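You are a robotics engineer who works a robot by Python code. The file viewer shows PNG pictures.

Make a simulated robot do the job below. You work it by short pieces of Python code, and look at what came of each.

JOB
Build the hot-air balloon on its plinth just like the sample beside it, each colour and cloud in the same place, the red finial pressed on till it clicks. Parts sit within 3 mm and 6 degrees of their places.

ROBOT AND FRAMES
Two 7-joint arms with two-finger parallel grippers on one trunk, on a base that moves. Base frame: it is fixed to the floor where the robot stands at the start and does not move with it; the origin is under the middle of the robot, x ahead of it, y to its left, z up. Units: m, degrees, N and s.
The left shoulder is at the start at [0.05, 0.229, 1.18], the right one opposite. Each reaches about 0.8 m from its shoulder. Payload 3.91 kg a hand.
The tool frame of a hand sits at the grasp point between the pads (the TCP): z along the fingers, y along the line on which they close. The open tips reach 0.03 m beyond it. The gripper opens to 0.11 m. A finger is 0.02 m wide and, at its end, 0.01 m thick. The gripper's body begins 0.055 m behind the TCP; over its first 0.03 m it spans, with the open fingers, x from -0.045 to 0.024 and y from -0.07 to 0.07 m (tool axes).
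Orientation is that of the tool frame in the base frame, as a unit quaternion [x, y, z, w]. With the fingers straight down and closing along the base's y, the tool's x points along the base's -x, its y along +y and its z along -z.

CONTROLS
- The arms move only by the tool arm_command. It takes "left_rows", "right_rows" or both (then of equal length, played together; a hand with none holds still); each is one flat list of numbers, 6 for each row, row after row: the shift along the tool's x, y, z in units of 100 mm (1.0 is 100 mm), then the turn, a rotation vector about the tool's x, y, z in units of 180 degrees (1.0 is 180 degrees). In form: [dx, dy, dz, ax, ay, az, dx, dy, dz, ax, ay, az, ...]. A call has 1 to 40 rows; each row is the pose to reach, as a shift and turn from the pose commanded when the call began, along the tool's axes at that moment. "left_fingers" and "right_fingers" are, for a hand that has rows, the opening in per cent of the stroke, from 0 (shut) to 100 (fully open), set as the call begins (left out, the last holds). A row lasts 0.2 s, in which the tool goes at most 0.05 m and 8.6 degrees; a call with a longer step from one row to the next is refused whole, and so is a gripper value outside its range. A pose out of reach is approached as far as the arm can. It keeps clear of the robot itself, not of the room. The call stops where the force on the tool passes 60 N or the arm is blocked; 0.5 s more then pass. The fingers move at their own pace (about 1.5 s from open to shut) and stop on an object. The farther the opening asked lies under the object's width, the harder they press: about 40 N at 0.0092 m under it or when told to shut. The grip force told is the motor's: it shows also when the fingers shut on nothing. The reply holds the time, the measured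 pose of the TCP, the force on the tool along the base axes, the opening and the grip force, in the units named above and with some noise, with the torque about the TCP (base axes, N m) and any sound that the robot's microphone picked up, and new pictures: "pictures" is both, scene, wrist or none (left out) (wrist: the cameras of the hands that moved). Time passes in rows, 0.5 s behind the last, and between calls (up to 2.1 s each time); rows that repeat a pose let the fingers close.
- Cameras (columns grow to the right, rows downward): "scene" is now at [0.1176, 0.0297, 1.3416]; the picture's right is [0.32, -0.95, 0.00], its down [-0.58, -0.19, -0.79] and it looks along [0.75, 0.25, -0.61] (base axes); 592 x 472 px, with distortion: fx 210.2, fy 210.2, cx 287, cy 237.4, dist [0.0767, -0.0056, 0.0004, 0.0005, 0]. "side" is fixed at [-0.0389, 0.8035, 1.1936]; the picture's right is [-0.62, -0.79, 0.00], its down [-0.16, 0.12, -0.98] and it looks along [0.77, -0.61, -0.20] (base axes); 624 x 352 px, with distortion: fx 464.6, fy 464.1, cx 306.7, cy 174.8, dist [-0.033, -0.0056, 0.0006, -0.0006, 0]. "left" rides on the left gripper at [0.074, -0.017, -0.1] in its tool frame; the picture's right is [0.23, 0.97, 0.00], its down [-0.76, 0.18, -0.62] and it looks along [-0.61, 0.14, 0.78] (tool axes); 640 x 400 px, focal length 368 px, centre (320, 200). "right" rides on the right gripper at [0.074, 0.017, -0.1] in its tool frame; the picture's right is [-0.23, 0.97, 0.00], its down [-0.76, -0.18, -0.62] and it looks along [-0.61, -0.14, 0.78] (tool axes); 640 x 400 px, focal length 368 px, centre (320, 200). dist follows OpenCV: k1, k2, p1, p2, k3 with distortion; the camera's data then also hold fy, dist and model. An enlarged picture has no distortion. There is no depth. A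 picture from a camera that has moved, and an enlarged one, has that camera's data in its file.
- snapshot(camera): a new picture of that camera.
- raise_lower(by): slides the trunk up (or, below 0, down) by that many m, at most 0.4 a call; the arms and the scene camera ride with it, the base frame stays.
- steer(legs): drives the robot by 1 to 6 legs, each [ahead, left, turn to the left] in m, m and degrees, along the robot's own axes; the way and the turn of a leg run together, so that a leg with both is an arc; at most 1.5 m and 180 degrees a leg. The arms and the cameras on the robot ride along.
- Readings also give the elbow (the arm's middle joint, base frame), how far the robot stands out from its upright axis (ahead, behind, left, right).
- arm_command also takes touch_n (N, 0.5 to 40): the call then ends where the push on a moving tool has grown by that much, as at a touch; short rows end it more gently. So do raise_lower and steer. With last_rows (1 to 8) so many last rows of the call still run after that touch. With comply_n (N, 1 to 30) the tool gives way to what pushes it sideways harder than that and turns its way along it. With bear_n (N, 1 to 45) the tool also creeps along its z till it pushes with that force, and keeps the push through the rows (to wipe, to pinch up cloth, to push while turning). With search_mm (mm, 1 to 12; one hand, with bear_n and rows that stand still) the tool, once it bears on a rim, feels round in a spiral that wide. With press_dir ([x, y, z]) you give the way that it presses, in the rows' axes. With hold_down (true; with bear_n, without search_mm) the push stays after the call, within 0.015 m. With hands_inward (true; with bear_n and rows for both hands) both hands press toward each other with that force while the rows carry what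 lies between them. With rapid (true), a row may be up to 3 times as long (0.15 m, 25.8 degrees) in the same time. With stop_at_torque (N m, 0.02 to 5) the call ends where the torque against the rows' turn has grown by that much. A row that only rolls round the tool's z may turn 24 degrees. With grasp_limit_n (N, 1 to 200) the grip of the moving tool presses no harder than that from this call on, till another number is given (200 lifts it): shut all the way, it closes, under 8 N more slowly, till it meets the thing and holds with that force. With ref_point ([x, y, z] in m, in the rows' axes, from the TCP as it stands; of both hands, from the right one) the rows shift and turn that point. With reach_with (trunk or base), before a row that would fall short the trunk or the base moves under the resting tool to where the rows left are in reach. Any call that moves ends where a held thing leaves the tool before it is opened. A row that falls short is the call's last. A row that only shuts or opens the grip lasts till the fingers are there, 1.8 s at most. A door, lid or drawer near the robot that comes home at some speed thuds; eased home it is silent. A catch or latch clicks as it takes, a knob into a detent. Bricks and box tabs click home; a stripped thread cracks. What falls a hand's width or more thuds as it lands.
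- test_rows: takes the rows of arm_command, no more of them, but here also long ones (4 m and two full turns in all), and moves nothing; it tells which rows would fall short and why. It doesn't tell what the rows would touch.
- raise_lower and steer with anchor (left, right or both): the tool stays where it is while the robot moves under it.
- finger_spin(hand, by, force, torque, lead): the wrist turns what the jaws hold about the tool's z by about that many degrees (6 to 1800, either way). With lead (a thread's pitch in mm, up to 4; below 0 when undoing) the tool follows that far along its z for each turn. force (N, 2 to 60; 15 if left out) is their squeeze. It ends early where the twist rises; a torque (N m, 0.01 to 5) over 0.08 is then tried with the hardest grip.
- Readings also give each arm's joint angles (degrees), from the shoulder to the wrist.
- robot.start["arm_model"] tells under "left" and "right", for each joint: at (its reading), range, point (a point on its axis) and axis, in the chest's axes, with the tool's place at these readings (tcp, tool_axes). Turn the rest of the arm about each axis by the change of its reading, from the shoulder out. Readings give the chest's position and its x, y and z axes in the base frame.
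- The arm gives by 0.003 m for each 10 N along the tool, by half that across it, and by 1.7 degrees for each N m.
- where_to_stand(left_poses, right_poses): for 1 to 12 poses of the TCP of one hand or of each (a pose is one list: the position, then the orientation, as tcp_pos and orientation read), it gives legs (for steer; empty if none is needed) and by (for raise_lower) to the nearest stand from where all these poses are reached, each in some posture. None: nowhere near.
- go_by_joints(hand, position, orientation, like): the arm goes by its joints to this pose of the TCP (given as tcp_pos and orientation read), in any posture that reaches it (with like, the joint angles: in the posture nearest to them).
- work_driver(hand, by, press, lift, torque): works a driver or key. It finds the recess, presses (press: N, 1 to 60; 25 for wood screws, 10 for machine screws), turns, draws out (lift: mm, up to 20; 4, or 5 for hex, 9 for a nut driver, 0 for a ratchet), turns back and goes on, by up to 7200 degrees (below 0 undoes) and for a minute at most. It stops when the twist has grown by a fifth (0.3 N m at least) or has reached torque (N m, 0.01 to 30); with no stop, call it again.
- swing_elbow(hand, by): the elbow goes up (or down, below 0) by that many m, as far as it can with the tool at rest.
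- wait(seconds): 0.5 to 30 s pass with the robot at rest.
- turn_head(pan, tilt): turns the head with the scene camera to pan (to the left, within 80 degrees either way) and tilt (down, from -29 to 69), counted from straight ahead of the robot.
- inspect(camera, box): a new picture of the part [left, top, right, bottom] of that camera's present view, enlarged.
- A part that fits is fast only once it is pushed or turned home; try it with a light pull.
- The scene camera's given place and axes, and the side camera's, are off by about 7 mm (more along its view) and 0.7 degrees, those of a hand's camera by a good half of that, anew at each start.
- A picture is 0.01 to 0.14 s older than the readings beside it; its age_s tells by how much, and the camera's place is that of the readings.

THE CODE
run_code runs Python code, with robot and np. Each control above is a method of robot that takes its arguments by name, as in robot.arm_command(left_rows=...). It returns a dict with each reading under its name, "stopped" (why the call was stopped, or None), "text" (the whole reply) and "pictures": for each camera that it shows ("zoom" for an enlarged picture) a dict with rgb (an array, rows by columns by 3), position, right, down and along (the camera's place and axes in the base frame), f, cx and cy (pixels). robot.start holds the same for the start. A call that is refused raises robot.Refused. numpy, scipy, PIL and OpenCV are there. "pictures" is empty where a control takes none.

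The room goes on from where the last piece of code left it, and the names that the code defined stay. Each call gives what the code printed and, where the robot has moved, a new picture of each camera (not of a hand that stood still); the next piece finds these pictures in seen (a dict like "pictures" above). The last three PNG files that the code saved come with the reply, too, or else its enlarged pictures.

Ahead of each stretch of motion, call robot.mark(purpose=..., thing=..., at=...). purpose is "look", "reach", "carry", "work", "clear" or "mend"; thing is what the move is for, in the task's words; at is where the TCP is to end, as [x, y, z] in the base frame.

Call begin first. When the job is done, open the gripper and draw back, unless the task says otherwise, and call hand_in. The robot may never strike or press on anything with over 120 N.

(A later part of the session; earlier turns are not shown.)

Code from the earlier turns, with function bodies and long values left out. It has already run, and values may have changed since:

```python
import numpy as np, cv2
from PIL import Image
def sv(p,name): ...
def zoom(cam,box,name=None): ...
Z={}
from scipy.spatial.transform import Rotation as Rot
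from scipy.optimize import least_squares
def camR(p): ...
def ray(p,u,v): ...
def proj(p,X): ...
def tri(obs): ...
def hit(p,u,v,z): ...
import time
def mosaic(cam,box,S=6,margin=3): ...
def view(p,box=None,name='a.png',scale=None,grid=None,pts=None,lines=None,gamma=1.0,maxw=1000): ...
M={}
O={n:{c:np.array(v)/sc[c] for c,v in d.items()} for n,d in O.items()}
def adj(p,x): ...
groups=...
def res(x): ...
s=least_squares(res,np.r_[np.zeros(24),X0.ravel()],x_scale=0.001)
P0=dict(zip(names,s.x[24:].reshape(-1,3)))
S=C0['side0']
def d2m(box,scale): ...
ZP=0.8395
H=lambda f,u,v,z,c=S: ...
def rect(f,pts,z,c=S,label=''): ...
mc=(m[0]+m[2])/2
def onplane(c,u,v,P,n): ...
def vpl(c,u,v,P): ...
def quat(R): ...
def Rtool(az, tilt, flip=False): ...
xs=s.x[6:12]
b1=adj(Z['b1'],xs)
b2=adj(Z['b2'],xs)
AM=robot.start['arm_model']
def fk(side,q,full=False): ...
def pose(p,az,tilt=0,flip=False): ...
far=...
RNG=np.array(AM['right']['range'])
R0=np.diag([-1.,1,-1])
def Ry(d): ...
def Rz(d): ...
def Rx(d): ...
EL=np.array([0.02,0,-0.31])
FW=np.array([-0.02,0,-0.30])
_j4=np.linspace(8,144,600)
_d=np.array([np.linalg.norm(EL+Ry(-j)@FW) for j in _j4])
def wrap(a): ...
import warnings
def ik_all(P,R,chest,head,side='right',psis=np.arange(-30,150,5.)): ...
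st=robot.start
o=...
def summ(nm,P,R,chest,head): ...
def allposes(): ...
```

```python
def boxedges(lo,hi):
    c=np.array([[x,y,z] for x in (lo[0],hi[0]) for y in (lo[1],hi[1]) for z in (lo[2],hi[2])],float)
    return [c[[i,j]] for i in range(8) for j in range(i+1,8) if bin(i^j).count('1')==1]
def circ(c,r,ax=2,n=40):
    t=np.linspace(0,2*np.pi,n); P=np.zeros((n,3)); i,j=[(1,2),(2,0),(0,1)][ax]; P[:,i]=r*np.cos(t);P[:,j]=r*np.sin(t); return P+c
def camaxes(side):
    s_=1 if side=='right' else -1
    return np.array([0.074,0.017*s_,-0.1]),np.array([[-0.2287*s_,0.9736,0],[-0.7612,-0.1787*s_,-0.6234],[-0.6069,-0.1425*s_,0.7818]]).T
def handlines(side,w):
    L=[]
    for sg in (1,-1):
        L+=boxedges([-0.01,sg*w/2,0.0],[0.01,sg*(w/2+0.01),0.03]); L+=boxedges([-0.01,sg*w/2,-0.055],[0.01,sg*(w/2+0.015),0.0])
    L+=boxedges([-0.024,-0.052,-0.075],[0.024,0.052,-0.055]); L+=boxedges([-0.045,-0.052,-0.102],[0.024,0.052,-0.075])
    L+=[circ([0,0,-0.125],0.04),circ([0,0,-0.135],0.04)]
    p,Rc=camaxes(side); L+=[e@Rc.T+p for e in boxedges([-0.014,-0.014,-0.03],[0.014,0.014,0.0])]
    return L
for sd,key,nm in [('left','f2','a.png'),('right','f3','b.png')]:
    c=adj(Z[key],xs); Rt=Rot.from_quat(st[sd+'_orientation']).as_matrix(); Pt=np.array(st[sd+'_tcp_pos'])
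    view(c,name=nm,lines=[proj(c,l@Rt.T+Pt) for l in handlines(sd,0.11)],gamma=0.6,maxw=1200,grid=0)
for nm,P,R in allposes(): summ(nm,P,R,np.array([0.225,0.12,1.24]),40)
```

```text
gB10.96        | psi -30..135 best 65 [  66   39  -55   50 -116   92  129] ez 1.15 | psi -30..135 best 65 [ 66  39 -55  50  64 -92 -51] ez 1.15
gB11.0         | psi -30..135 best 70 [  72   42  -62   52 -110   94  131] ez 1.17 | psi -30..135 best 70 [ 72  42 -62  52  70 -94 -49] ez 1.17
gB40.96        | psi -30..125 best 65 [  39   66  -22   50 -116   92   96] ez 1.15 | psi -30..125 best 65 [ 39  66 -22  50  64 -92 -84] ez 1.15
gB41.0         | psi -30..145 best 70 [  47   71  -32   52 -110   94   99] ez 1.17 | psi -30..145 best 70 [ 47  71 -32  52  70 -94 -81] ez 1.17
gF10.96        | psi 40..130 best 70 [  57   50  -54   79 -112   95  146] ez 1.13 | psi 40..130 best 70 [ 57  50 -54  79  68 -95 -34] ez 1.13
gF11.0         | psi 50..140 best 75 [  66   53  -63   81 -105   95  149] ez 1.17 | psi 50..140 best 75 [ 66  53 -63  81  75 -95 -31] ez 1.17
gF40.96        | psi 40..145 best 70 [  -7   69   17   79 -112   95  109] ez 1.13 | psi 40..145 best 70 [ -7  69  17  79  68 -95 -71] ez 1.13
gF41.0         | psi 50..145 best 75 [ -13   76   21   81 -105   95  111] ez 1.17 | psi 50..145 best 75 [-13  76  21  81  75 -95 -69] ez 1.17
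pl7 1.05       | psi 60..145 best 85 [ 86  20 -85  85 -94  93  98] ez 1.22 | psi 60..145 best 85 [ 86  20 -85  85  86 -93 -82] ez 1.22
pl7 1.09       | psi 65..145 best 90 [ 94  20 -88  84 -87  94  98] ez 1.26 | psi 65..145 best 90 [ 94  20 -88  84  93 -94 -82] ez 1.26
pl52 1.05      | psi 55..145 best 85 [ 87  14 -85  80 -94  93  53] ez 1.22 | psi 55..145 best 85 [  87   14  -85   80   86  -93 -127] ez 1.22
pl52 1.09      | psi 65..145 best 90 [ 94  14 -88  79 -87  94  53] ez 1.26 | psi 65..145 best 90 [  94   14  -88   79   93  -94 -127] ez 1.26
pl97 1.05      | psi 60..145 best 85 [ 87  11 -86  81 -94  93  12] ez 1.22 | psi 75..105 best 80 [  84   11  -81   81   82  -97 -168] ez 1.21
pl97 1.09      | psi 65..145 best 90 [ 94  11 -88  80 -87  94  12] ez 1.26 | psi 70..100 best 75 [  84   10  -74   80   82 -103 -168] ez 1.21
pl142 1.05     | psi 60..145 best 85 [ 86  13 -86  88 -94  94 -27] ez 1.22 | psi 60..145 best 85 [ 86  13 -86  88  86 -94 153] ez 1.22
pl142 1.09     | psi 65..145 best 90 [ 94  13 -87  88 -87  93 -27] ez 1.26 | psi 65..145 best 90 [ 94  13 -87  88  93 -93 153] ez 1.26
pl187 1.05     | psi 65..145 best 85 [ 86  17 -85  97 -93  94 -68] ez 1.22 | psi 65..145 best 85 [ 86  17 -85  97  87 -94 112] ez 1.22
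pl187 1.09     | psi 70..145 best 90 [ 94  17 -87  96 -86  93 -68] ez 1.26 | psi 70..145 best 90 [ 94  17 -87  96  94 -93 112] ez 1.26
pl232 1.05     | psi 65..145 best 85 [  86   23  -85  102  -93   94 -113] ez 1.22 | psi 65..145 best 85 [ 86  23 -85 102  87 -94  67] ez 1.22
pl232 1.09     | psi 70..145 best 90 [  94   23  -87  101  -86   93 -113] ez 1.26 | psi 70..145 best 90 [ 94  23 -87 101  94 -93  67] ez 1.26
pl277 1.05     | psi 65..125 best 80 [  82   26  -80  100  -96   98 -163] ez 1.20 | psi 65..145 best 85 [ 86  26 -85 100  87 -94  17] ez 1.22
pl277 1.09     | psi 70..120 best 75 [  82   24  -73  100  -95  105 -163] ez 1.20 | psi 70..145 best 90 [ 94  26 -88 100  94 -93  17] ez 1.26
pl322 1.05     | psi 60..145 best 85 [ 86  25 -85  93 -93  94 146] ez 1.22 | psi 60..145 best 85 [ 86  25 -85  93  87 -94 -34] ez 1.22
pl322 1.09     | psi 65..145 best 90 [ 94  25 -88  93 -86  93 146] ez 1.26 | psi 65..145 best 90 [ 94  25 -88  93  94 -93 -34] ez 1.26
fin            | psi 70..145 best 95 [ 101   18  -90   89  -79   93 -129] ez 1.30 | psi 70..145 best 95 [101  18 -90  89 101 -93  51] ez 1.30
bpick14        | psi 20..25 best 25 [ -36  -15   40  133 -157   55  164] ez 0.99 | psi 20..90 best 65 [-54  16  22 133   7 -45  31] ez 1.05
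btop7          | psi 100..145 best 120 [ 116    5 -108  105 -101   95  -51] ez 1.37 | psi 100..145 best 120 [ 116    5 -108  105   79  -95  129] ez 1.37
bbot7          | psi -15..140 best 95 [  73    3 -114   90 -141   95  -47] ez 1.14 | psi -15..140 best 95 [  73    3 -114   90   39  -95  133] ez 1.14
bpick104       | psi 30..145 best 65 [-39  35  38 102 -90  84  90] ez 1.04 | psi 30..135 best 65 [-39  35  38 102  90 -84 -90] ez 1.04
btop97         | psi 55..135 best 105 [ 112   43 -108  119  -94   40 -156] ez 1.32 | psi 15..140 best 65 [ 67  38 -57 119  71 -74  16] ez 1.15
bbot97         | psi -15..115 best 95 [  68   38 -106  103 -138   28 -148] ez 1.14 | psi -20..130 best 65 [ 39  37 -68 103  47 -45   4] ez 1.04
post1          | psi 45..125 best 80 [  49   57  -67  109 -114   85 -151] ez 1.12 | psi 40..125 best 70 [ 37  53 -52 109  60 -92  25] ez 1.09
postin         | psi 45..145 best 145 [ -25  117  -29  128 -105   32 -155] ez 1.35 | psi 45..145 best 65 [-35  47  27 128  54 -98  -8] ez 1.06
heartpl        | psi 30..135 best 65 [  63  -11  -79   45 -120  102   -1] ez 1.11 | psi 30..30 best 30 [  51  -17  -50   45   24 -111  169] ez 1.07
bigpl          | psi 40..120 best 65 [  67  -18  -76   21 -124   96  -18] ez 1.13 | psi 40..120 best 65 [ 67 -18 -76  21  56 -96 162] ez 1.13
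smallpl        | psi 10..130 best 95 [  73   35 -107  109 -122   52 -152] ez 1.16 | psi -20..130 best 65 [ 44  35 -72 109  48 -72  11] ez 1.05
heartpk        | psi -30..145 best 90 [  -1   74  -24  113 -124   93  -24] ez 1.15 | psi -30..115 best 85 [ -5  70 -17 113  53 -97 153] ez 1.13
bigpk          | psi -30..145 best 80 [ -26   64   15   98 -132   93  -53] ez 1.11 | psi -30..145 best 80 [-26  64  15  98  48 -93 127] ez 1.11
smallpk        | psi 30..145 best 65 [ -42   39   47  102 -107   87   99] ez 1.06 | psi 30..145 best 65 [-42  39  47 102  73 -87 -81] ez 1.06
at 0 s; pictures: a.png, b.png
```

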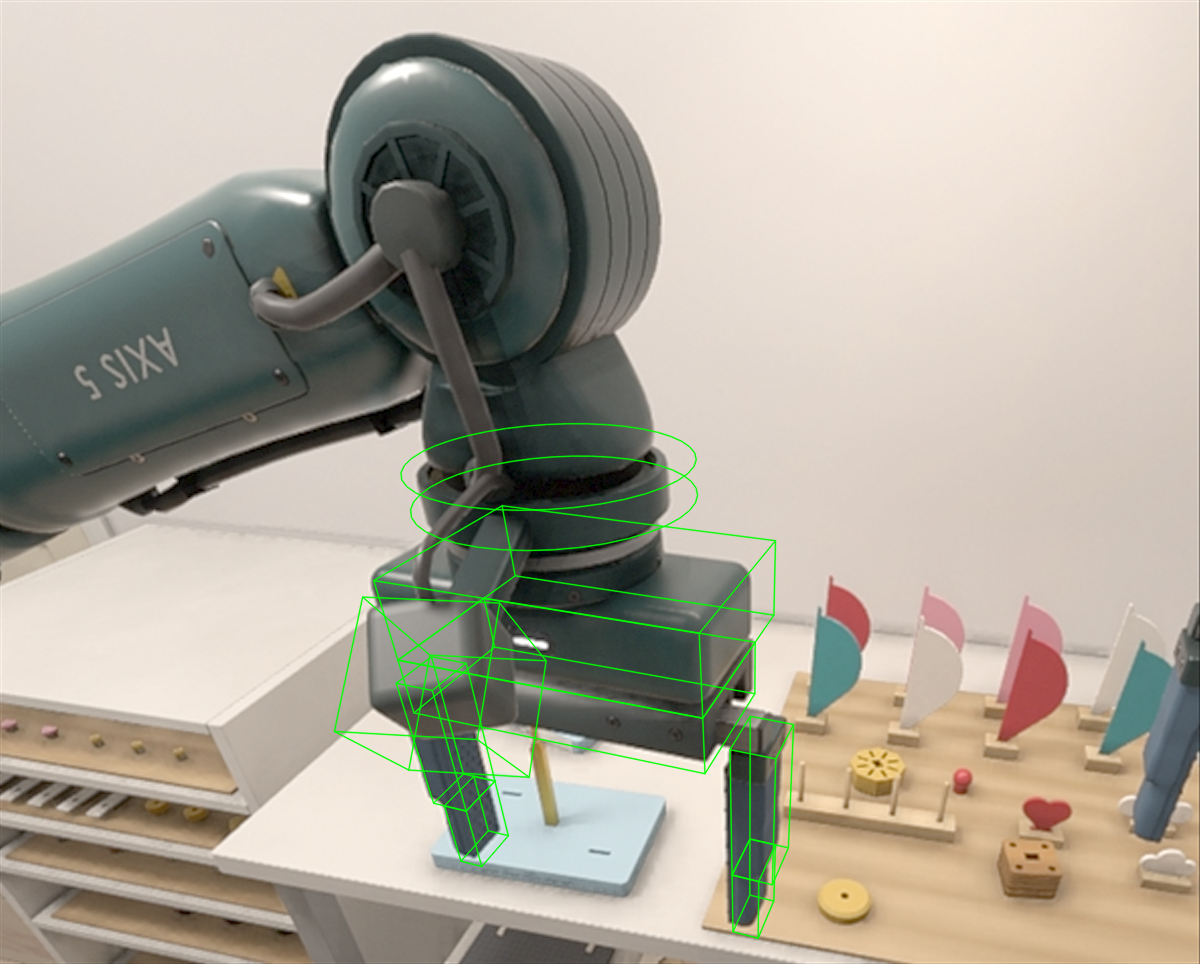

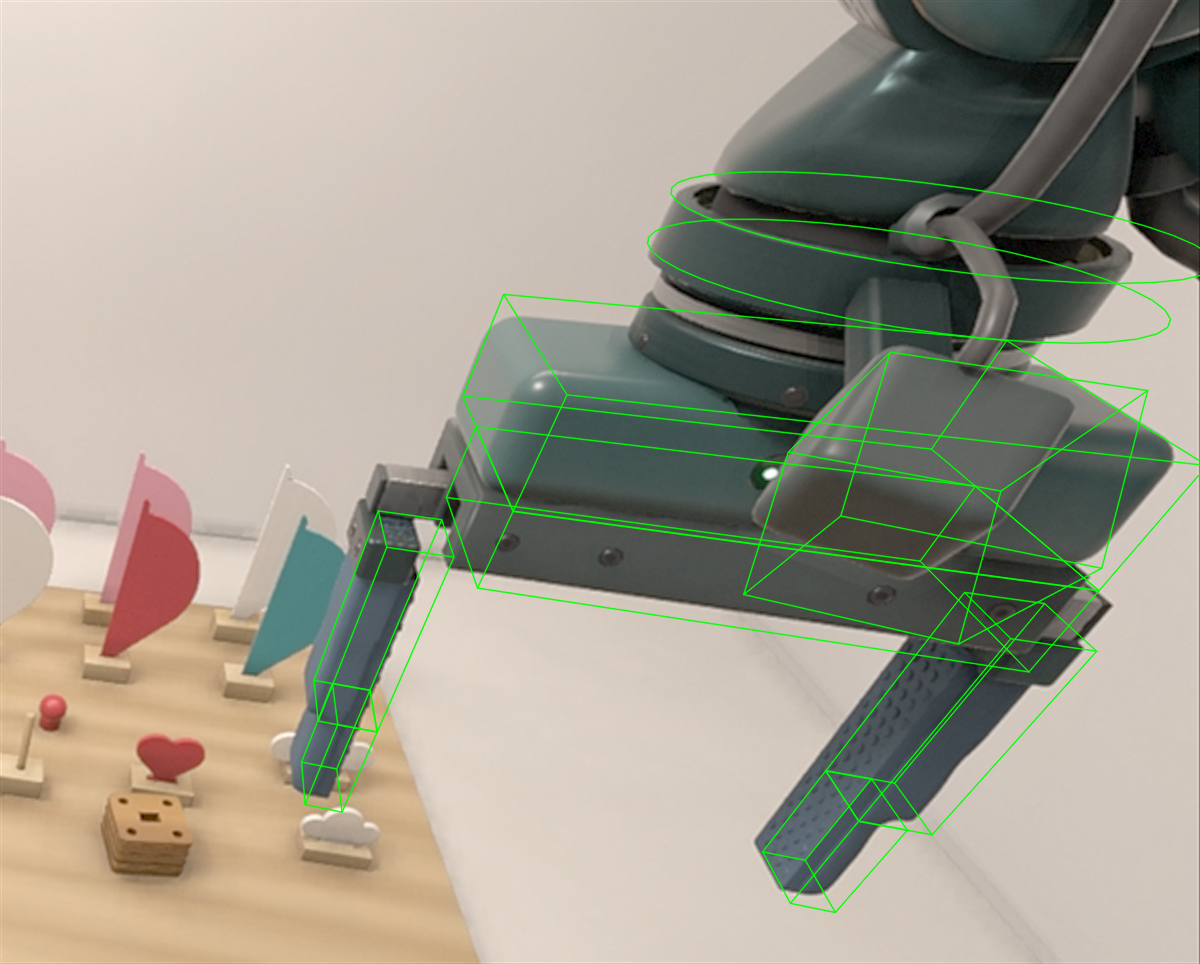

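```python
YP=7.0
def pl(xp,yp,zp=0,c=None,yaw=None):
    c=mc if c is None else c; return np.array([c[0],c[1],ZP])+Rz(YP if yaw is None else yaw)@np.array([xp,yp,zp])
def segd(a,b,pts):
    t=np.clip((pts-a)@(b-a)/((b-a)@(b-a)),0,1); return np.linalg.norm(pts-a-np.outer(t,b-a),axis=1).min()
mastpts=np.array([[mc[0],mc[1],z] for z in np.linspace(0.84,1.08,25)])
def chk(nm,G,R,chest,head,sgn,psis=np.arange(20,181,20.)):
    P=np.array(G)-0.022*R[:,2]
    o=[a for a in ik_all(P,R,chest,head,psis=psis) if a['q'][5]*sgn>0]
    print(nm)
    for a in o: print('   ',int(a['psi']),a['q'].round(0).astype(int),'mg %.0f'%a['mg'],'el',a['el'].round(2),'axis-mast %.3f'%segd(a['el'],a['w'],mastpts))
for ch,hd in [(np.array([0.225,0.17,1.275]),50)]:
    chk('heart',pl(-0.0315,0.0555,0.033),Rtool(-83,22),ch,hd,1)
    chk('big',pl(0.034,0.058,0.03),Rtool(-83,22),ch,hd,1)
    chk('heartpk',[0.735,-0.04,0.872],Rtool(-85,22),ch,hd,1)
    chk('bigpk',[0.80,-0.15,0.868],Rtool(-85,22),ch,hd,1)
    chk('smallpk',[0.72,-0.15,0.86],Rtool(95,20),ch,hd,-1)
    chk('bpick',[0.677,-0.042,0.842],Rtool(104,42),ch,hd,-1)
    chk('postin',[0.677,-0.042,0.885],Rtool(60,0),ch,hd,-1)
    chk('gB4',[0.963,-0.13,0.94],Rtool(95,0),ch,hd,-1)
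    chk('gF4',[0.884,-0.138,0.94],Rtool(95,0),ch,hd,-1)
```

```text
heart
    60 [  53   10  -72   72 -123  109   10] mg 6 el [0.62 0.23 1.1 ] axis-mast 0.016
    80 [  65   12  -91   72 -106   98   15] mg 17 el [0.64 0.25 1.14] axis-mast 0.024
    100 [  76   10 -109   72  -90   86   17] mg 29 el [0.65 0.27 1.2 ] axis-mast 0.048
    120 [  87    4 -127   72  -73   75   15] mg 20 el [0.64 0.29 1.24] axis-mast 0.072
    140 [  95   -4 -143   72  -55   64   10] mg 4 el [0.61 0.32 1.28] axis-mast 0.092
big
    40 [  47    5  -50   61 -147  114  -10] mg 1 el [0.59 0.23 1.07] axis-mast 0.007
    60 [  55   10  -68   61 -127  107   -2] mg 8 el [0.63 0.23 1.11] axis-mast 0.023
    80 [  65   12  -87   61 -109   98    3] mg 17 el [0.65 0.24 1.15] axis-mast 0.040
    100 [  75   11 -107   61  -92   88    5] mg 27 el [0.65 0.26 1.19] axis-mast 0.057
    120 [  84    7 -126   61  -74   78    4] mg 21 el [0.65 0.28 1.23] axis-mast 0.072
    140 [  91    0 -144   61  -56   68   -1] mg 3 el [0.62 0.31 1.27] axis-mast 0.085
heartpk
    60 [ -35   37   30  115 -152  107  -54] mg 8 el [ 0.5  -0.16  1.07] axis-mast 0.376
    80 [ -46   51   26  115 -139   97  -40] mg 18 el [ 0.54 -0.19  1.13] axis-mast 0.376
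    100 [ -60   66   28  115 -128   85  -28] mg 6 el [ 0.59 -0.19  1.2 ] axis-mast 0.376
    120 [  83  100 -127  115 -120   70  -18] mg 20 el [ 0.64 -0.17  1.27] axis-mast 0.376
    140 [ 167   78  135  115 -114   55  -10] mg 3 el [ 0.68 -0.12  1.32] axis-mast 0.376
    140 [ -13  102  -45  115 -114   55  -10] mg 29 el [ 0.68 -0.12  1.32] axis-mast 0.376
    160 [ -43  116  -27  115 -109   39   -1] mg 23 el [ 0.71 -0.04  1.36] axis-mast 0.376
    180 [ -56  131  -27  115 -108   23   10] mg 10 el [0.73 0.04 1.37] axis-mast 0.376
bigpk
    60 [ -35   38   45   96 -152   97  -76] mg 12 el [ 0.51 -0.16  1.07] axis-mast 0.500
    60 [ 145  142 -135   96 -152   97  -76] mg 5 el [ 0.51 -0.16  1.07] axis-mast 0.500
    80 [ -48   49   40   96 -138   88  -63] mg 18 el [ 0.53 -0.2   1.13] axis-mast 0.502
    80 [ 132  131 -140   96 -138   88  -63] mg 7 el [ 0.53 -0.2   1.13] axis-mast 0.502
    100 [ -65   60   40   96 -126   77  -53] mg 1 el [ 0.56 -0.21  1.2 ] axis-mast 0.502
    100 [ 115  120 -140   96 -126   77  -53] mg 7 el [ 0.56 -0.21  1.2 ] axis-mast 0.502
    120 [  91  109 -132   96 -116   64  -45] mg 15 el [ 0.6  -0.2   1.26] axis-mast 0.502
    140 [  42  103  -98   96 -106   50  -38] mg 44 el [ 0.65 -0.16  1.31] axis-mast 0.502
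    160 [164  73 125  96 -96  35 -34] mg 6 el [ 0.68 -0.11  1.34] axis-mast 0.502
    160 [-16 107 -55  96 -96  35 -34] mg 40 el [ 0.68 -0.11  1.34] axis-mast 0.502
    180 [134  63 139  96 -83  20 -34] mg 8 el [ 0.71 -0.04  1.35] axis-mast 0.490
    180 [-46 117 -41  96 -83  20 -34] mg 20 el [ 0.71 -0.04  1.35] axis-mast 0.490
smallpk
    40 [ -30   21   75   89   54 -106 -107] mg 9 el [ 0.44 -0.13  1.03] axis-mast 0.542
    60 [ -44   26   66   89   70  -93 -100] mg 22 el [ 0.43 -0.18  1.08] axis-mast 0.588
    80 [-58  32  58  89  83 -79 -97] mg 8 el [ 0.43 -0.22  1.13] axis-mast 0.611
    100 [ 108  140 -128   89   98  -65  -97] mg 7 el [ 0.46 -0.24  1.19] axis-mast 0.621
    120 [  93  131 -132   89  114  -51 -102] mg 15 el [ 0.5  -0.24  1.25] axis-mast 0.624
    140 [  75  121 -132   89  136  -40 -113] mg 15 el [ 0.55 -0.23  1.3 ] axis-mast 0.622
    180 [  14  106 -104   89 -156  -34 -161] mg 8 el [ 0.65 -0.15  1.34] axis-mast 0.595
bpick
    40 [ -28   14   67   90   70 -109 -110] mg 6 el [ 0.42 -0.1   1.01] axis-mast 0.521
    60 [ -41   21   57   90   85  -95 -107] mg 20 el [ 0.42 -0.16  1.05] axis-mast 0.560
    80 [ -53   30   48   90   99  -81 -107] mg 13 el [ 0.43 -0.2   1.11] axis-mast 0.578
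    100 [ -64   40   40   90  114  -67 -111] mg 2 el [ 0.46 -0.23  1.16] axis-mast 0.583
    100 [ 116  140 -140   90  114  -67 -111] mg 7 el [ 0.46 -0.23  1.16] axis-mast 0.583
    120 [ 104  129 -146   90  132  -55 -120] mg 1 el [ 0.51 -0.23  1.21] axis-mast 0.583
postin
    40 [ -32   11   55  125   34 -109  -45] mg 6 el [ 0.39 -0.1   1.01] axis-mast 0.441
    60 [-47  22  49 125  46 -97 -31] mg 18 el [ 0.41 -0.17  1.07] axis-mast 0.441
    80 [-61  34  46 125  55 -83 -20] mg 5 el [ 0.44 -0.22  1.14] axis-mast 0.441
    80 [ 119  146 -134  125   55  -83  -20] mg 1 el [ 0.44 -0.22  1.14] axis-mast 0.441
    100 [ 102  134 -133  125   62  -68  -10] mg 13 el [ 0.49 -0.24  1.22] axis-mast 0.441
    120 [  80  123 -126  125   66  -52   -1] mg 19 el [ 0.54 -0.23  1.29] axis-mast 0.441
    140 [  47  115 -106  125   68  -35    9] mg 19 el [ 0.6  -0.19  1.35] axis-mast 0.441
    160 [  4 114 -77 125  61 -19  26] mg 19 el [ 0.65 -0.13  1.38] axis-mast 0.441
    180 [150  59 124 125   0  -8  97] mg 19 el [ 0.7  -0.05  1.4 ] axis-mast 0.441
    180 [-30 121 -56 125   0  -8  97] mg 19 el [ 0.7  -0.05  1.4 ] axis-mast 0.441
gB4
    20 [  16   55   47   46   20 -100 -107] mg 15 el [ 0.67 -0.06  1.12] axis-mast 0.461
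    40 [   7   61   36   46   39  -96 -100] mg 19 el [ 0.67 -0.09  1.14] axis-mast 0.491
    60 [ -2  67  26  46  58 -90 -95] mg 25 el [ 0.66 -0.11  1.16] axis-mast 0.517
    80 [-11  75  16  46  76 -83 -92] mg 32 el [ 0.67 -0.13  1.2 ] axis-mast 0.537
    100 [-17  82   3  46  94 -75 -91] mg 40 el [ 0.67 -0.13  1.23] axis-mast 0.549
    120 [ 55  89 -87  46 113 -67 -93] mg 44 el [ 0.68 -0.12  1.26] axis-mast 0.552
    140 [-48  98  -3  46 134 -60 -98] mg 18 el [ 0.7  -0.1   1.29] axis-mast 0.545
    160 [ -54  105  -15   46  156  -56 -105] mg 8 el [ 0.71 -0.08  1.3 ] axis-mast 0.531
gF4
    20 [  -1   42   63   75   21 -112 -106] mg 3 el [ 0.6  -0.08  1.06] axis-mast 0.470
    40 [ -16   48   57   75   40 -106  -94] mg 9 el [ 0.59 -0.13  1.09] axis-mast 0.520
    40 [ 164  132 -123   75   40 -106  -94] mg 6 el [ 0.59 -0.13  1.09] axis-mast 0.520
    60 [-32  55  53  75  58 -96 -86] mg 19 el [ 0.59 -0.17  1.13] axis-mast 0.558
    60 [ 148  125 -127   75   58  -96  -86] mg 19 el [ 0.59 -0.17  1.13] axis-mast 0.558
    80 [-50  62  53  75  74 -85 -81] mg 16 el [ 0.59 -0.19  1.18] axis-mast 0.579
    80 [ 130  118 -127   75   74  -85  -81] mg 20 el [ 0.59 -0.19  1.18] axis-mast 0.579
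    100 [ 105  111 -121   75   89  -73  -79] mg 26 el [ 0.6  -0.2   1.24] axis-mast 0.589
    120 [  70  106 -103   75  105  -61  -81] mg 41 el [ 0.62 -0.18  1.29] axis-mast 0.591
    140 [ 26 106 -77  75 125 -50 -87] mg 39 el [ 0.65 -0.15  1.34] axis-mast 0.587
    160 [  -9  111  -59   75  150  -41 -100] mg 14 el [ 0.68 -0.11  1.37] axis-mast 0.573
at 0 s; pictures: none, as the robot has not moved
```

```python
FT={}
FT['l_a']=zoom('left',[125,85,232,152]); FT['l_b']=zoom('left',[425,145,532,212])
FT['r_a']=zoom('right',[125,145,232,212]); FT['r_b']=zoom('right',[435,80,542,147])
def tile(ims,name,cols=2):
    h=max(i.shape[0] for i in ims); w=max(i.shape[1] for i in ims); rows=(len(ims)+cols-1)//cols
    o=np.zeros((h*rows,w*cols,3),np.uint8)
    for k,i in enumerate(ims): o[(k//cols)*h:(k//cols)*h+i.shape[0],(k%cols)*w:(k%cols)*w+i.shape[1]]=i
    Image.fromarray(o).save(name)
def tcp(r,side): return np.array(r[side+'_tcp_pos']),Rot.from_quat(r[side+'_orientation']).as_matrix()
ims=[]
for k,p in FT.items():
    sd='left' if k[0]=='l' else 'right'; Pt,Rt=tcp(st,sd)
    L=[np.array([[-0.01,sg*0.055,0.0],[-0.01,sg*0.055,0.03],[0.01,sg*0.055,0.03],[0.01,sg*0.055,0]]) for sg in (1,-1)]
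    ims.append(view(p,name='t.png',scale=1,lines=[proj(p,l@Rt.T+Pt) for l in L],gamma=0.5,grid=100))
    print(k,Rt.T@(p['position']-Pt),(Rt.T@camR(p)).T.ravel())
import os; os.remove('t.png')
tile(ims,'a.png')
for i in range(4):
    r=robot.snapshot(camera='left'); print({k:r[k] for k in r if k not in('pictures','text')} if i==0 else (r.get('left_tcp_pos'),r.get('clock')))
```

```text
Traceback (most recent call last):
  File "code18", line 15, in <module>
    ims.append(view(p,name='t.png',scale=1,lines=[proj(p,l@Rt.T+Pt) for l in L],gamma=0.5,grid=100))
               ~~~~^^^^^^^^^^^^^^^^^^^^^^^^^^^^^^^^^^^^^^^^^^^^^^^^^^^^^^^^^^^^^^^^^^^^^^^^^^^^^^^^
  File "code7", line 34, in view
    o=cv2.warpAffine(src,M,(int((r-l)*scale),int((b-t)*scale)),flags=cv2.INTER_CUBIC)
cv2.error: OpenCV(4.12.0) /io/opencv/modules/imgproc/src/imgwarp.cpp:2729: error: (-215:Assertion failed) (M0.type() == CV_32F || M0.type() == CV_64F) && M0.rows == 2 && M0.cols == 3 in function 'warpAffine'
at 0 s; pictures: 116_zoom.png, 117_zoom.png, 118_zoom.png
```

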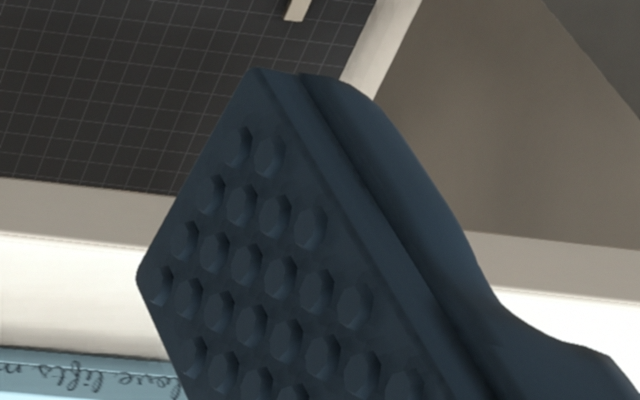

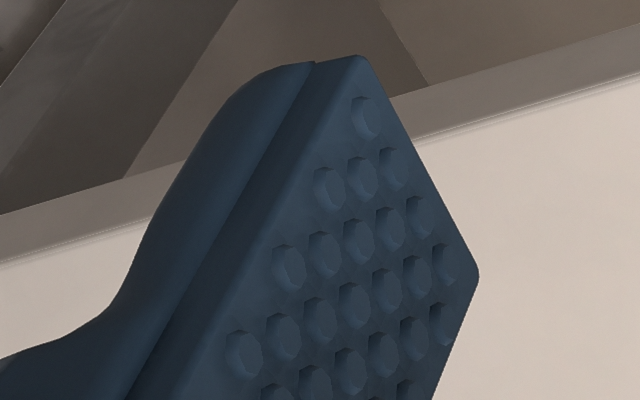

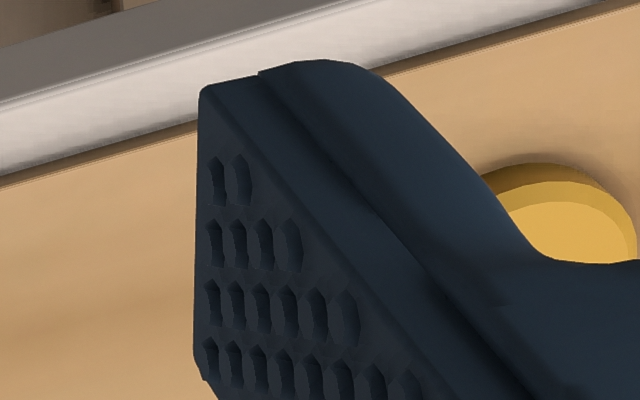

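```python
_view=view
def view(p,box=None,name=None,scale=None,**k):
    o=_view(p,box,'/tmp/_t.png',None if scale is None else float(scale),**k)
    if name: Image.fromarray(o).save(name)
    return o
ims=[]
for k,p in FT.items():
    sd='left' if k[0]=='l' else 'right'; Pt,Rt=tcp(st,sd)
    L=[np.array([[-0.01,sg*0.055,0.0],[-0.01,sg*0.055,0.03],[0.01,sg*0.055,0.03],[0.01,sg*0.055,0]]) for sg in (1,-1)]
    ims.append(view(p,scale=1,lines=[proj(p,l@Rt.T+Pt) for l in L],gamma=0.5,grid=100))
    print(k,Rt.T@(p['position']-Pt),(Rt.T@camR(p)).T.ravel())
tile(ims,'a.png')
for i in range(3):
    r=robot.snapshot(camera='left'); print({k:r[k] for k in r if k not in('pictures','text')},r['pictures']['left']['position'])
```

```text
l_a [ 0.0742 -0.0163 -0.0995] [ 0.2265  0.974   0.0037 -0.7614  0.1794 -0.6229 -0.6074  0.1383  0.7823]
l_b [ 0.0742 -0.0163 -0.0995] [ 0.2265  0.974   0.0037 -0.7614  0.1794 -0.6229 -0.6074  0.1383  0.7823]
r_a [ 0.0743  0.0167 -0.1017] [-0.2286  0.9735  0.0005 -0.7624 -0.1787 -0.6219 -0.6054 -0.1425  0.7831]
r_b [ 0.0743  0.0167 -0.1017] [-0.2286  0.9735  0.0005 -0.7624 -0.1787 -0.6219 -0.6054 -0.1425  0.7831]
{'stopped': None, 'taken': ''} [0.2407 0.1409 1.2393]
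{'stopped': None, 'taken': ''} [0.2407 0.1409 1.2393]
{'stopped': None, 'taken': ''} [0.2407 0.1409 1.2393]
at 0 s; pictures: _t.png, a.png
```

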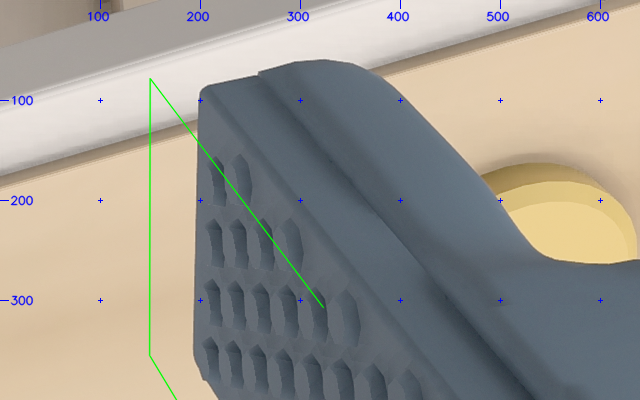

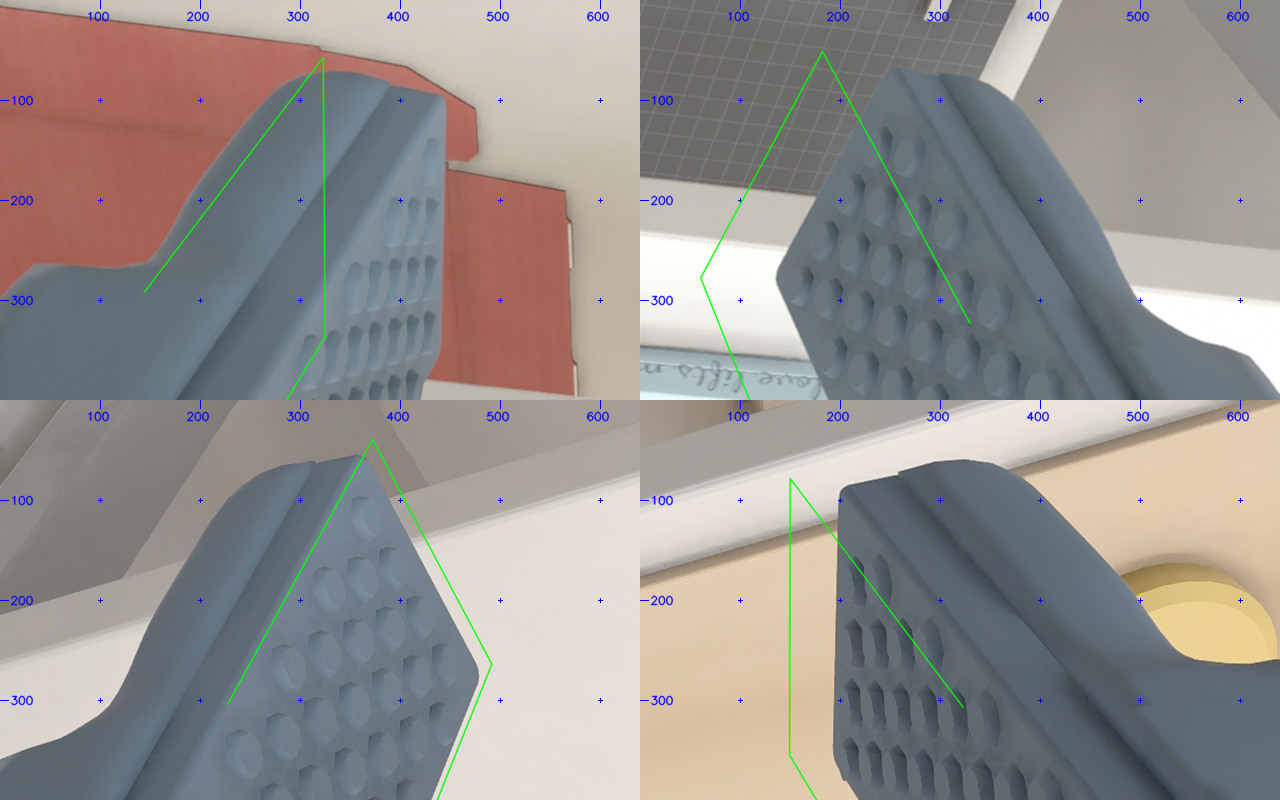

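```python
exec(open('/dev/null').read())
def view(p,box=None,name=None,scale=None,**k):
    o=_view(p,box,'/tmp/_t.bmp',None if scale is None else float(scale),**k)
    if name: Image.fromarray(o).save(name)
    return o
FT['sd']=zoom('side',[460,95,564,154]); FT['sc_l']=zoom('scene',[170,205,269,284]); FT['sc_r']=zoom('scene',[455,215,554,294])
ims=[]
for k in ['sd','sc_l','sc_r']:
    c=adj(FT[k],s.x[0:6] if k=='sd' else s.x[6:12]); L=[]
    for sd in ['left','right']:
        Pt,Rt=tcp(st,sd); L+=[proj(c,np.array([[-0.01,sg*0.055,0.0],[-0.01,sg*0.055,0.03],[0.01,sg*0.055,0.03],[0.01,sg*0.055,0]])@Rt.T+Pt) for sg in (1,-1)]
    ims.append(view(c,scale=1,lines=[l for l in L if np.abs(l).max()<2000],gamma=0.5,grid=100))
tile(ims,'a.png')
```

```text
at 0 s; pictures: a.png
```

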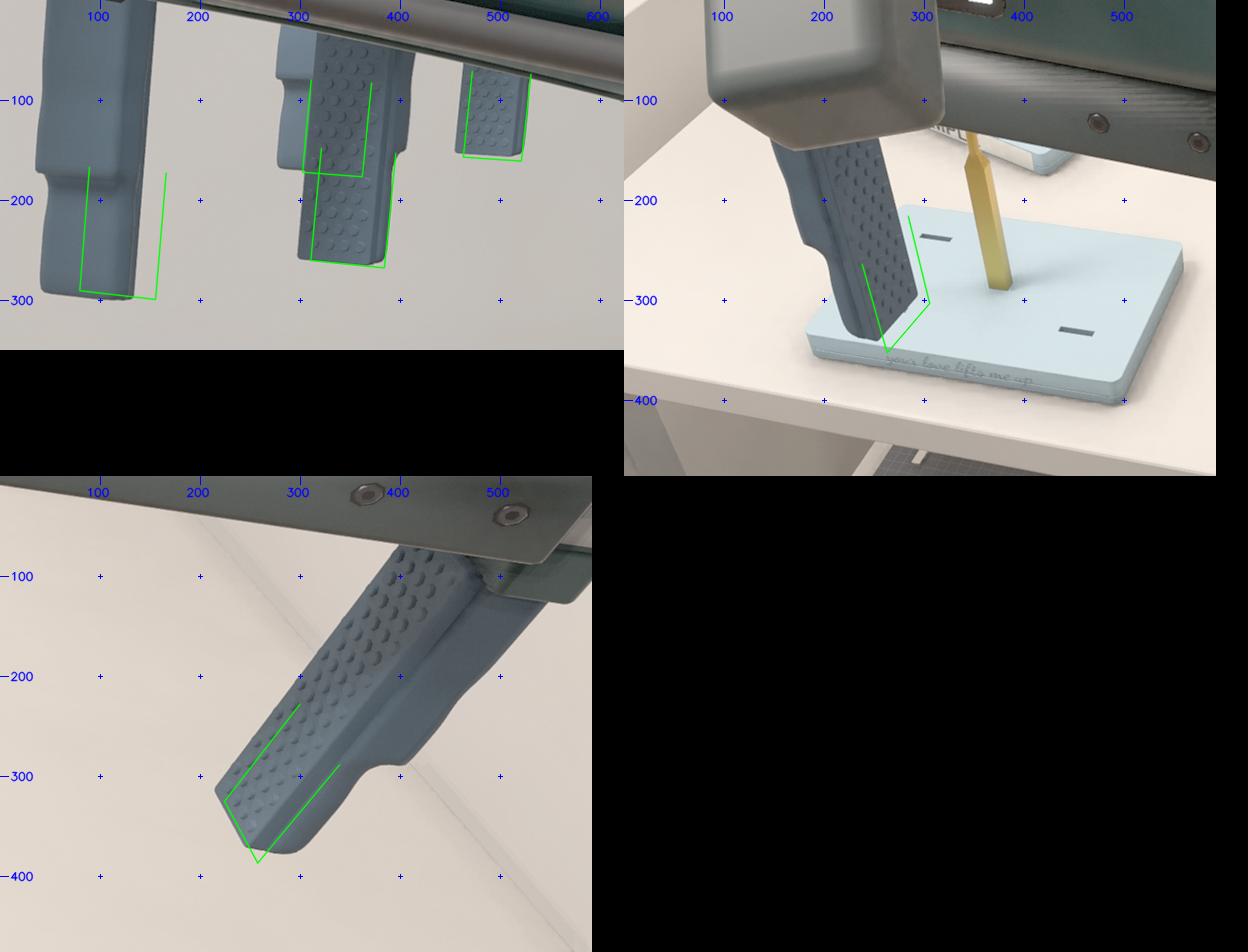

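```python
MNT={'right':np.array([0.074,0.0172,-0.1003]),'left':np.array([0.074,-0.0172,-0.1003])}
def _on(A):
    U,S_,Vt=np.linalg.svd(A); return U@Vt
CR={sd:_on(camaxes(sd)[1]) for sd in MNT}
def hand_from_pic(p,sd):
    R=camR(p)@CR[sd].T; return np.array(p['position'])-R@MNT[sd],R
def meta(p,cam,stance): return dict({k:v for k,v in p.items() if k!='rgb'},cam=cam,stance=stance)
OBS=[]   # (meta, kind, key, uv, sigma_px)
GROUPS=list(groups); DISTS=[]
def addL(p,cam,stance,name,uv,sg=1.2): OBS.append((meta(p,cam,stance),'L',name,np.array(uv,float),sg))
def addF(p,cam,stance,hand,sx,sy,w,uv,sg=2.0): OBS.append((meta(p,cam,stance),'F',(hand,sx,sy,w),np.array(uv,float),sg))
for n,d in O.items():
    for c,v in d.items(): addL(M[c],c[:-1],0,n,v)
HL=hand_from_pic(st['pictures']['left'],'left')+(0,); HR=hand_from_pic(st['pictures']['right'],'right')+(0,)
for k,hand,sy,a,b in [('l_a',HL,-1,(445.5,97),(441,357)),('l_b',HL,1,(252,66),(134,279)),('r_a',HR,-1,(362,53),(481,276)),('r_b',HR,1,(200,88),(193,361))]:
    cam='left' if k[0]=='l' else 'right'
    addF(FT[k],cam,0,hand,1,sy,0.11,a,3); addF(FT[k],cam,0,hand,-1,sy,0.11,b,3)
addF(FT['sd'],'side',0,HL,1,-1,0.11,(371,264.5)); addF(FT['sd'],'side',0,HL,-1,-1,0.11,(297,259.5))
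addF(FT['sd'],'side',0,HR,1,-1,0.11,(514,157)); addF(FT['sd'],'side',0,HR,-1,-1,0.11,(455,153))
addF(FT['sc_l'],'scene',0,HL,1,1,0.11,(255,341)); addF(FT['sc_l'],'scene',0,HL,-1,1,0.11,(294,294))
addF(FT['sc_r'],'scene',0,HR,1,-1,0.11,(246,371)); addF(FT['sc_r'],'scene',0,HR,-1,-1,0.11,(214.5,314))
CAL={c:np.zeros(6) for c in ['side','scene','left','right']}; STN={0:np.zeros(3)}; FG=np.array([0.01,0.0,0.03]); LM=dict(P0)
def stT(v): return Rz(np.degrees(v[2])),np.array([v[0],v[1],0])
def true(p,cam=None,stance=None,cal=None,stn=None):
    cam=cam or p['cam']; stance=p.get('stance',STANCE) if stance is None else stance
    x=(cal or CAL)[cam]; R=camR(p); t=np.array(p['position'])+R@x[:3]; R=R@Rot.from_rotvec(x[3:]).as_matrix()
    if cam!='side':
        Rs,ts=stT((stn or STN)[stance]); t=Rs@t+ts; R=Rs@R
    q=dict(p); q['position']=t; q['right'],q['down'],q['along']=R.T; return q
STANCE=0
def solveBA(verbose=True,fix=None):
    global FG
    fix=STANCE if fix is None else fix
    nm=sorted({o[2] for o in OBS if o[1]=='L'}); cs=list(CAL); ss=[k for k in STN if k!=fix]
    for n in nm:
        if n not in LM: LM[n]=tri([(true(o[0]),*o[3]) for o in OBS if o[1]=='L' and o[2]==n])[0]
    idx={n:i for i,n in enumerate(nm)}
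    pics={}
    for o in OBS: pics.setdefault((o[0]['cam'],o[0]['stance'],tuple(o[0]['position']),tuple(o[0]['along']),o[0]['f'],o[0]['cx'],o[0]['cy']),[]).append(o)
    mv=sorted({k[:4] for k in pics if k[0]!='side'}); mi={k:i for i,k in enumerate(mv)}
    n0=24+3*len(ss)+3; n1=n0+6*len(mv)
    def unpack(x):
        cal={c:x[6*i:6*i+6] for i,c in enumerate(cs)}; stn={fix:np.zeros(3)}; stn.update({k:x[24+3*i:27+3*i] for i,k in enumerate(ss)})
        return cal,stn,x[n0-3:n0],x[n0:n1].reshape(-1,6),x[n1:].reshape(-1,3)
    def res(x,det=False):
        cal,stn,fg,pn,X=unpack(x); r=[]; lab=[]
        for k,os_ in pics.items():
            c=true(os_[0][0],cal=cal,stn=stn); c2=adj(c,pn[mi[k[:4]]]) if k[:4] in mi else c
            for o in os_:
                if o[1]=='L': Q=X[idx[o[2]]]; cc=c2
                else:
                    (Pt,Rt,hs),sx,sy,w=o[2]; Rs,ts=stT(stn[hs]); Q=Rs@(Pt+Rt@np.array([sx*fg[0],sy*(w/2+fg[1]),fg[2]]))+ts; cc=c if k[0] in('left','right') else c2
                r+=list((proj(cc,Q)[0]-o[3])/o[4]); lab+=[(k[0],o[2] if o[1]=='L' else o[2][1:])]*2
        for c in cs:
            a,b=(0.006,0.009) if c in('side','scene') else (0.004,0.006); r+=list(cal[c][:3]/a)+list(cal[c][3:]/b)
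        for k in ss: r+=list(stn[k]/[0.005,0.005,0.008])
        r+=list((fg-[0.01,0,0.03])/[0.0005,0.0004,0.0006]); r+=list((pn/([0.0003]*3+[0.0008]*3)).ravel())
        for g in GROUPS:
            z=np.array([X[idx[n]][2] for n in g if n in idx]); r+=list((z-z.mean())/0.0002)
        for a,b,d,sg in DISTS: r.append((np.linalg.norm(X[idx[a]]-X[idx[b]])-d)/sg)
        return (np.array(r),lab) if det else np.array(r)
    x0=np.r_[np.concatenate([CAL[c] for c in cs]),np.concatenate([STN[k] for k in ss]+[[]]),FG,np.zeros(6*len(mv)),np.array([LM[n] for n in nm]).ravel()]
    so=least_squares(res,x0,x_scale=0.001,method='lm',max_nfev=len(x0)*6)
    cal,stn,FG,pn,X=unpack(so.x); CAL.update(cal); STN.update(stn); LM.update(zip(nm,X))
    r,lab=res(so.x,True); cov=np.sqrt(np.diag(np.linalg.inv(so.jac.T@so.jac)))
    if verbose:
        print('cost %.1f of %d'%(2*so.cost,len(r)-len(x0)),'worst',[(lab[i],round(r[i],1)) for i in np.argsort(-np.abs(r[:len(lab)]))[:3]],'finger',FG*1e3)
        for i,c in enumerate(cs): print(c,(CAL[c][:3]*1e3).round(2),np.degrees(CAL[c][3:]).round(2),'+-',(cov[6*i:6*i+3]*1e3).round(2),np.degrees(cov[6*i+3:6*i+6]).round(2))
        print('stances',{k:(v*[1e3,1e3,57.3]).round(2) for k,v in STN.items()},'pose noise',np.abs(pn[:,:3]).max().round(5),np.degrees(np.abs(pn[:,3:]).max()).round(3))
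t=time.time(); solveBA(); print(time.time()-t)
for n in ['bFL','bask','slR','slBL','gB4','p1b','p4b']: print(n,LM[n],(LM[n]-P0[n])*1e3)
```

```text
cost 42.4 of 109 worst [(('left', 'bFL'), np.float64(1.8)), (('side', (1, -1, 0.11)), np.float64(1.1)), (('side', (1, -1, 0.11)), np.float64(-1.0))] finger [ 9.7058  0.3376 29.9468]
side [ 3.26  2.08 -2.26] [ 0.2   0.27 -0.29] +- [1.6  1.14 3.24] [0.08 0.09 0.07]
scene [-0.97  4.97 -1.57] [ 0.28  0.32 -0.06] +- [1.41 1.1  0.88] [0.14 0.17 0.07]
left [-5.2  -1.27 -4.29] [-0.05 -0.39  0.28] +- [0.5  0.55 0.93] [0.14 0.16 0.09]
right [-1.98 -1.32  2.65] [-0.2   0.15 -0.2 ] +- [0.45 0.57 0.88] [0.16 0.15 0.07]
stances {0: array([0., 0., 0.])} pose noise 9e-05 0.016
4.635379076004028
bFL [0.5346 0.2123 0.8231] [-0.6863 -3.8495 -1.2188]
bask [ 0.6765 -0.046   0.8551] [-0.7834 -4.162  -0.8708]
slR [0.5757 0.3279 0.8381] [-0.4502 -3.6599 -1.3498]
slBL [0.6246 0.4502 0.8381] [-0.0187 -3.4939 -1.3897]
gB4 [ 0.9606 -0.1066  0.9772] [ 0.2253 -4.7083 -0.4871]
p1b [0.7037 0.1729 0.8411] [-0.4767 -3.9048 -0.9806]
p4b [0.7157 0.0382 0.8411] [-0.5273 -4.1197 -1.0102]
at 0 s; pictures: none, as the robot has not moved
```

```python
def arc(dx,dy,th):
    t=np.radians(th); V=np.array([[np.sin(t),-(1-np.cos(t))],[1-np.cos(t),np.sin(t)]])/t
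    return [float(v) for v in np.linalg.solve(V,[dx,dy])]+[float(th)]
LAST=dict(st); LOG=[]
def keep(r):
    LAST.update({k:v for k,v in r.items() if k!='pictures'}); LOG.append({k:v for k,v in r.items() if k!='pictures'}); return r
robot.mark(purpose='reach',thing='heart',at=[0.735,-0.04,0.89])
r=keep(robot.raise_lower(by=0.08)); print(r['stopped'])
r=keep(robot.steer(legs=[arc(0.22,0.02,-15)])); print(r['text'])
STANCE=1; STN[1]=np.zeros(3)
```

```text
None
clock: 3.6
left_tcp_pos: [0.5659, 0.0906, 1.2208]
left_orientation: [0.13, 0.991, 0.0, 0.0]
left_ft_force: [1.0, -0.1, -0.1]
left_moment: [0.01, 0.03, 0.01]
left_grip_width: 0.1099
left_finger_force: 0.0
left_joint angles: [101.9, 46.2, -70.4, 126.0, -65.9, 107.1, -95.0]
left_elbow: [0.5969, 0.3733, 1.3121]
right_tcp_pos: [0.5809, -0.1911, 1.2307]
right_orientation: [0.131, 0.991, -0.001, 0.0]
right_ft_force: [-0.2, 0.5, 0.2]
right_moment: [-0.02, 0.02, 0.0]
right_grip_width: 0.1099
right_finger_force: 0.0
right_joint angles: [94.3, 30.1, -64.9, 104.5, -78.7, 115.2, -102.2]
right_elbow: [0.4419, -0.4231, 1.2905]
trunk travel left (down, up): [-0.479, 0.024]
robot x, y, heading: [0.2239, 0.0217, -15.0]
stands out: [0.447, 0.295, 0.506, 0.436]
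chest position: [0.2208, 0.0181, 1.2591]
chest axes: [[0.9661, -0.2581, -0.0005], [0.2581, 0.9661, 0.0], [0.0004, -0.0002, 1.0]]
head pan, tilt: [18.6, 37.4]
at 4 s; pictures: scene, right, left, side
```

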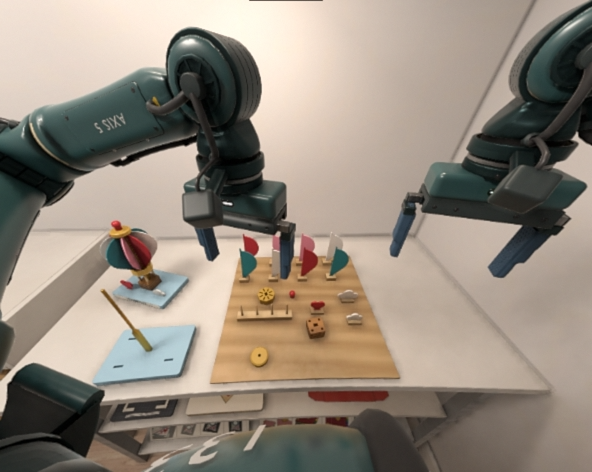

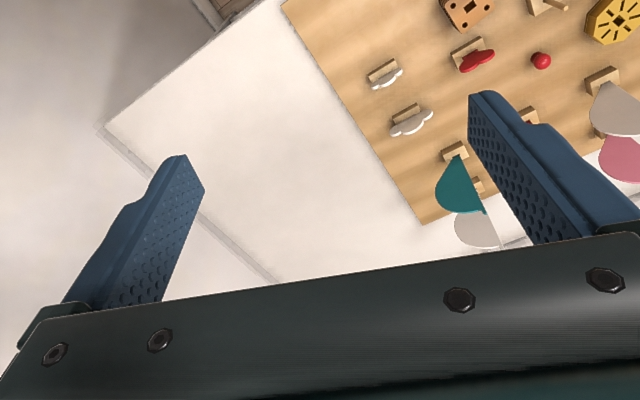

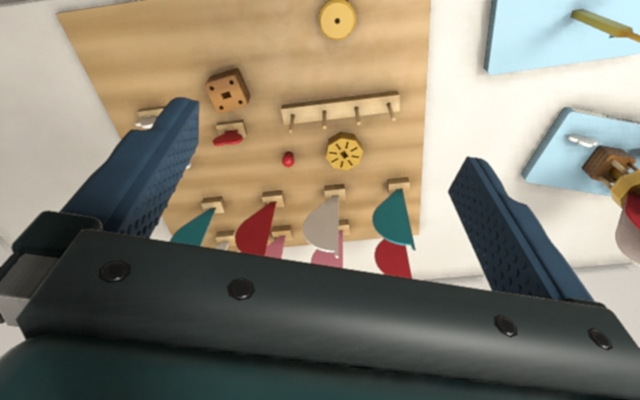

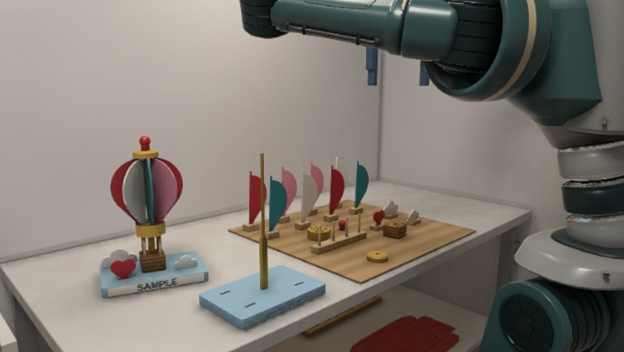

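```python
M['scene1']=mosaic('scene',[85,212,405,392])
M['left1']=mosaic('left',[50,0,640,260],S=4)
M['right1']=mosaic('right',[280,0,640,250],S=4)
for k in ['scene1','left1','right1']: M[k]['stance']=1; print(M[k]['rgb'].shape)
view(M['scene1'],[60,20,660,620],'a.png',gamma=0.8)
view(M['scene1'],name='b.png',scale=0.8)
```

```text
(1060, 1860, 3)
(1042, 2362, 3)
(1002, 1442, 3)
at 4 s; pictures: a.png, b.png
```

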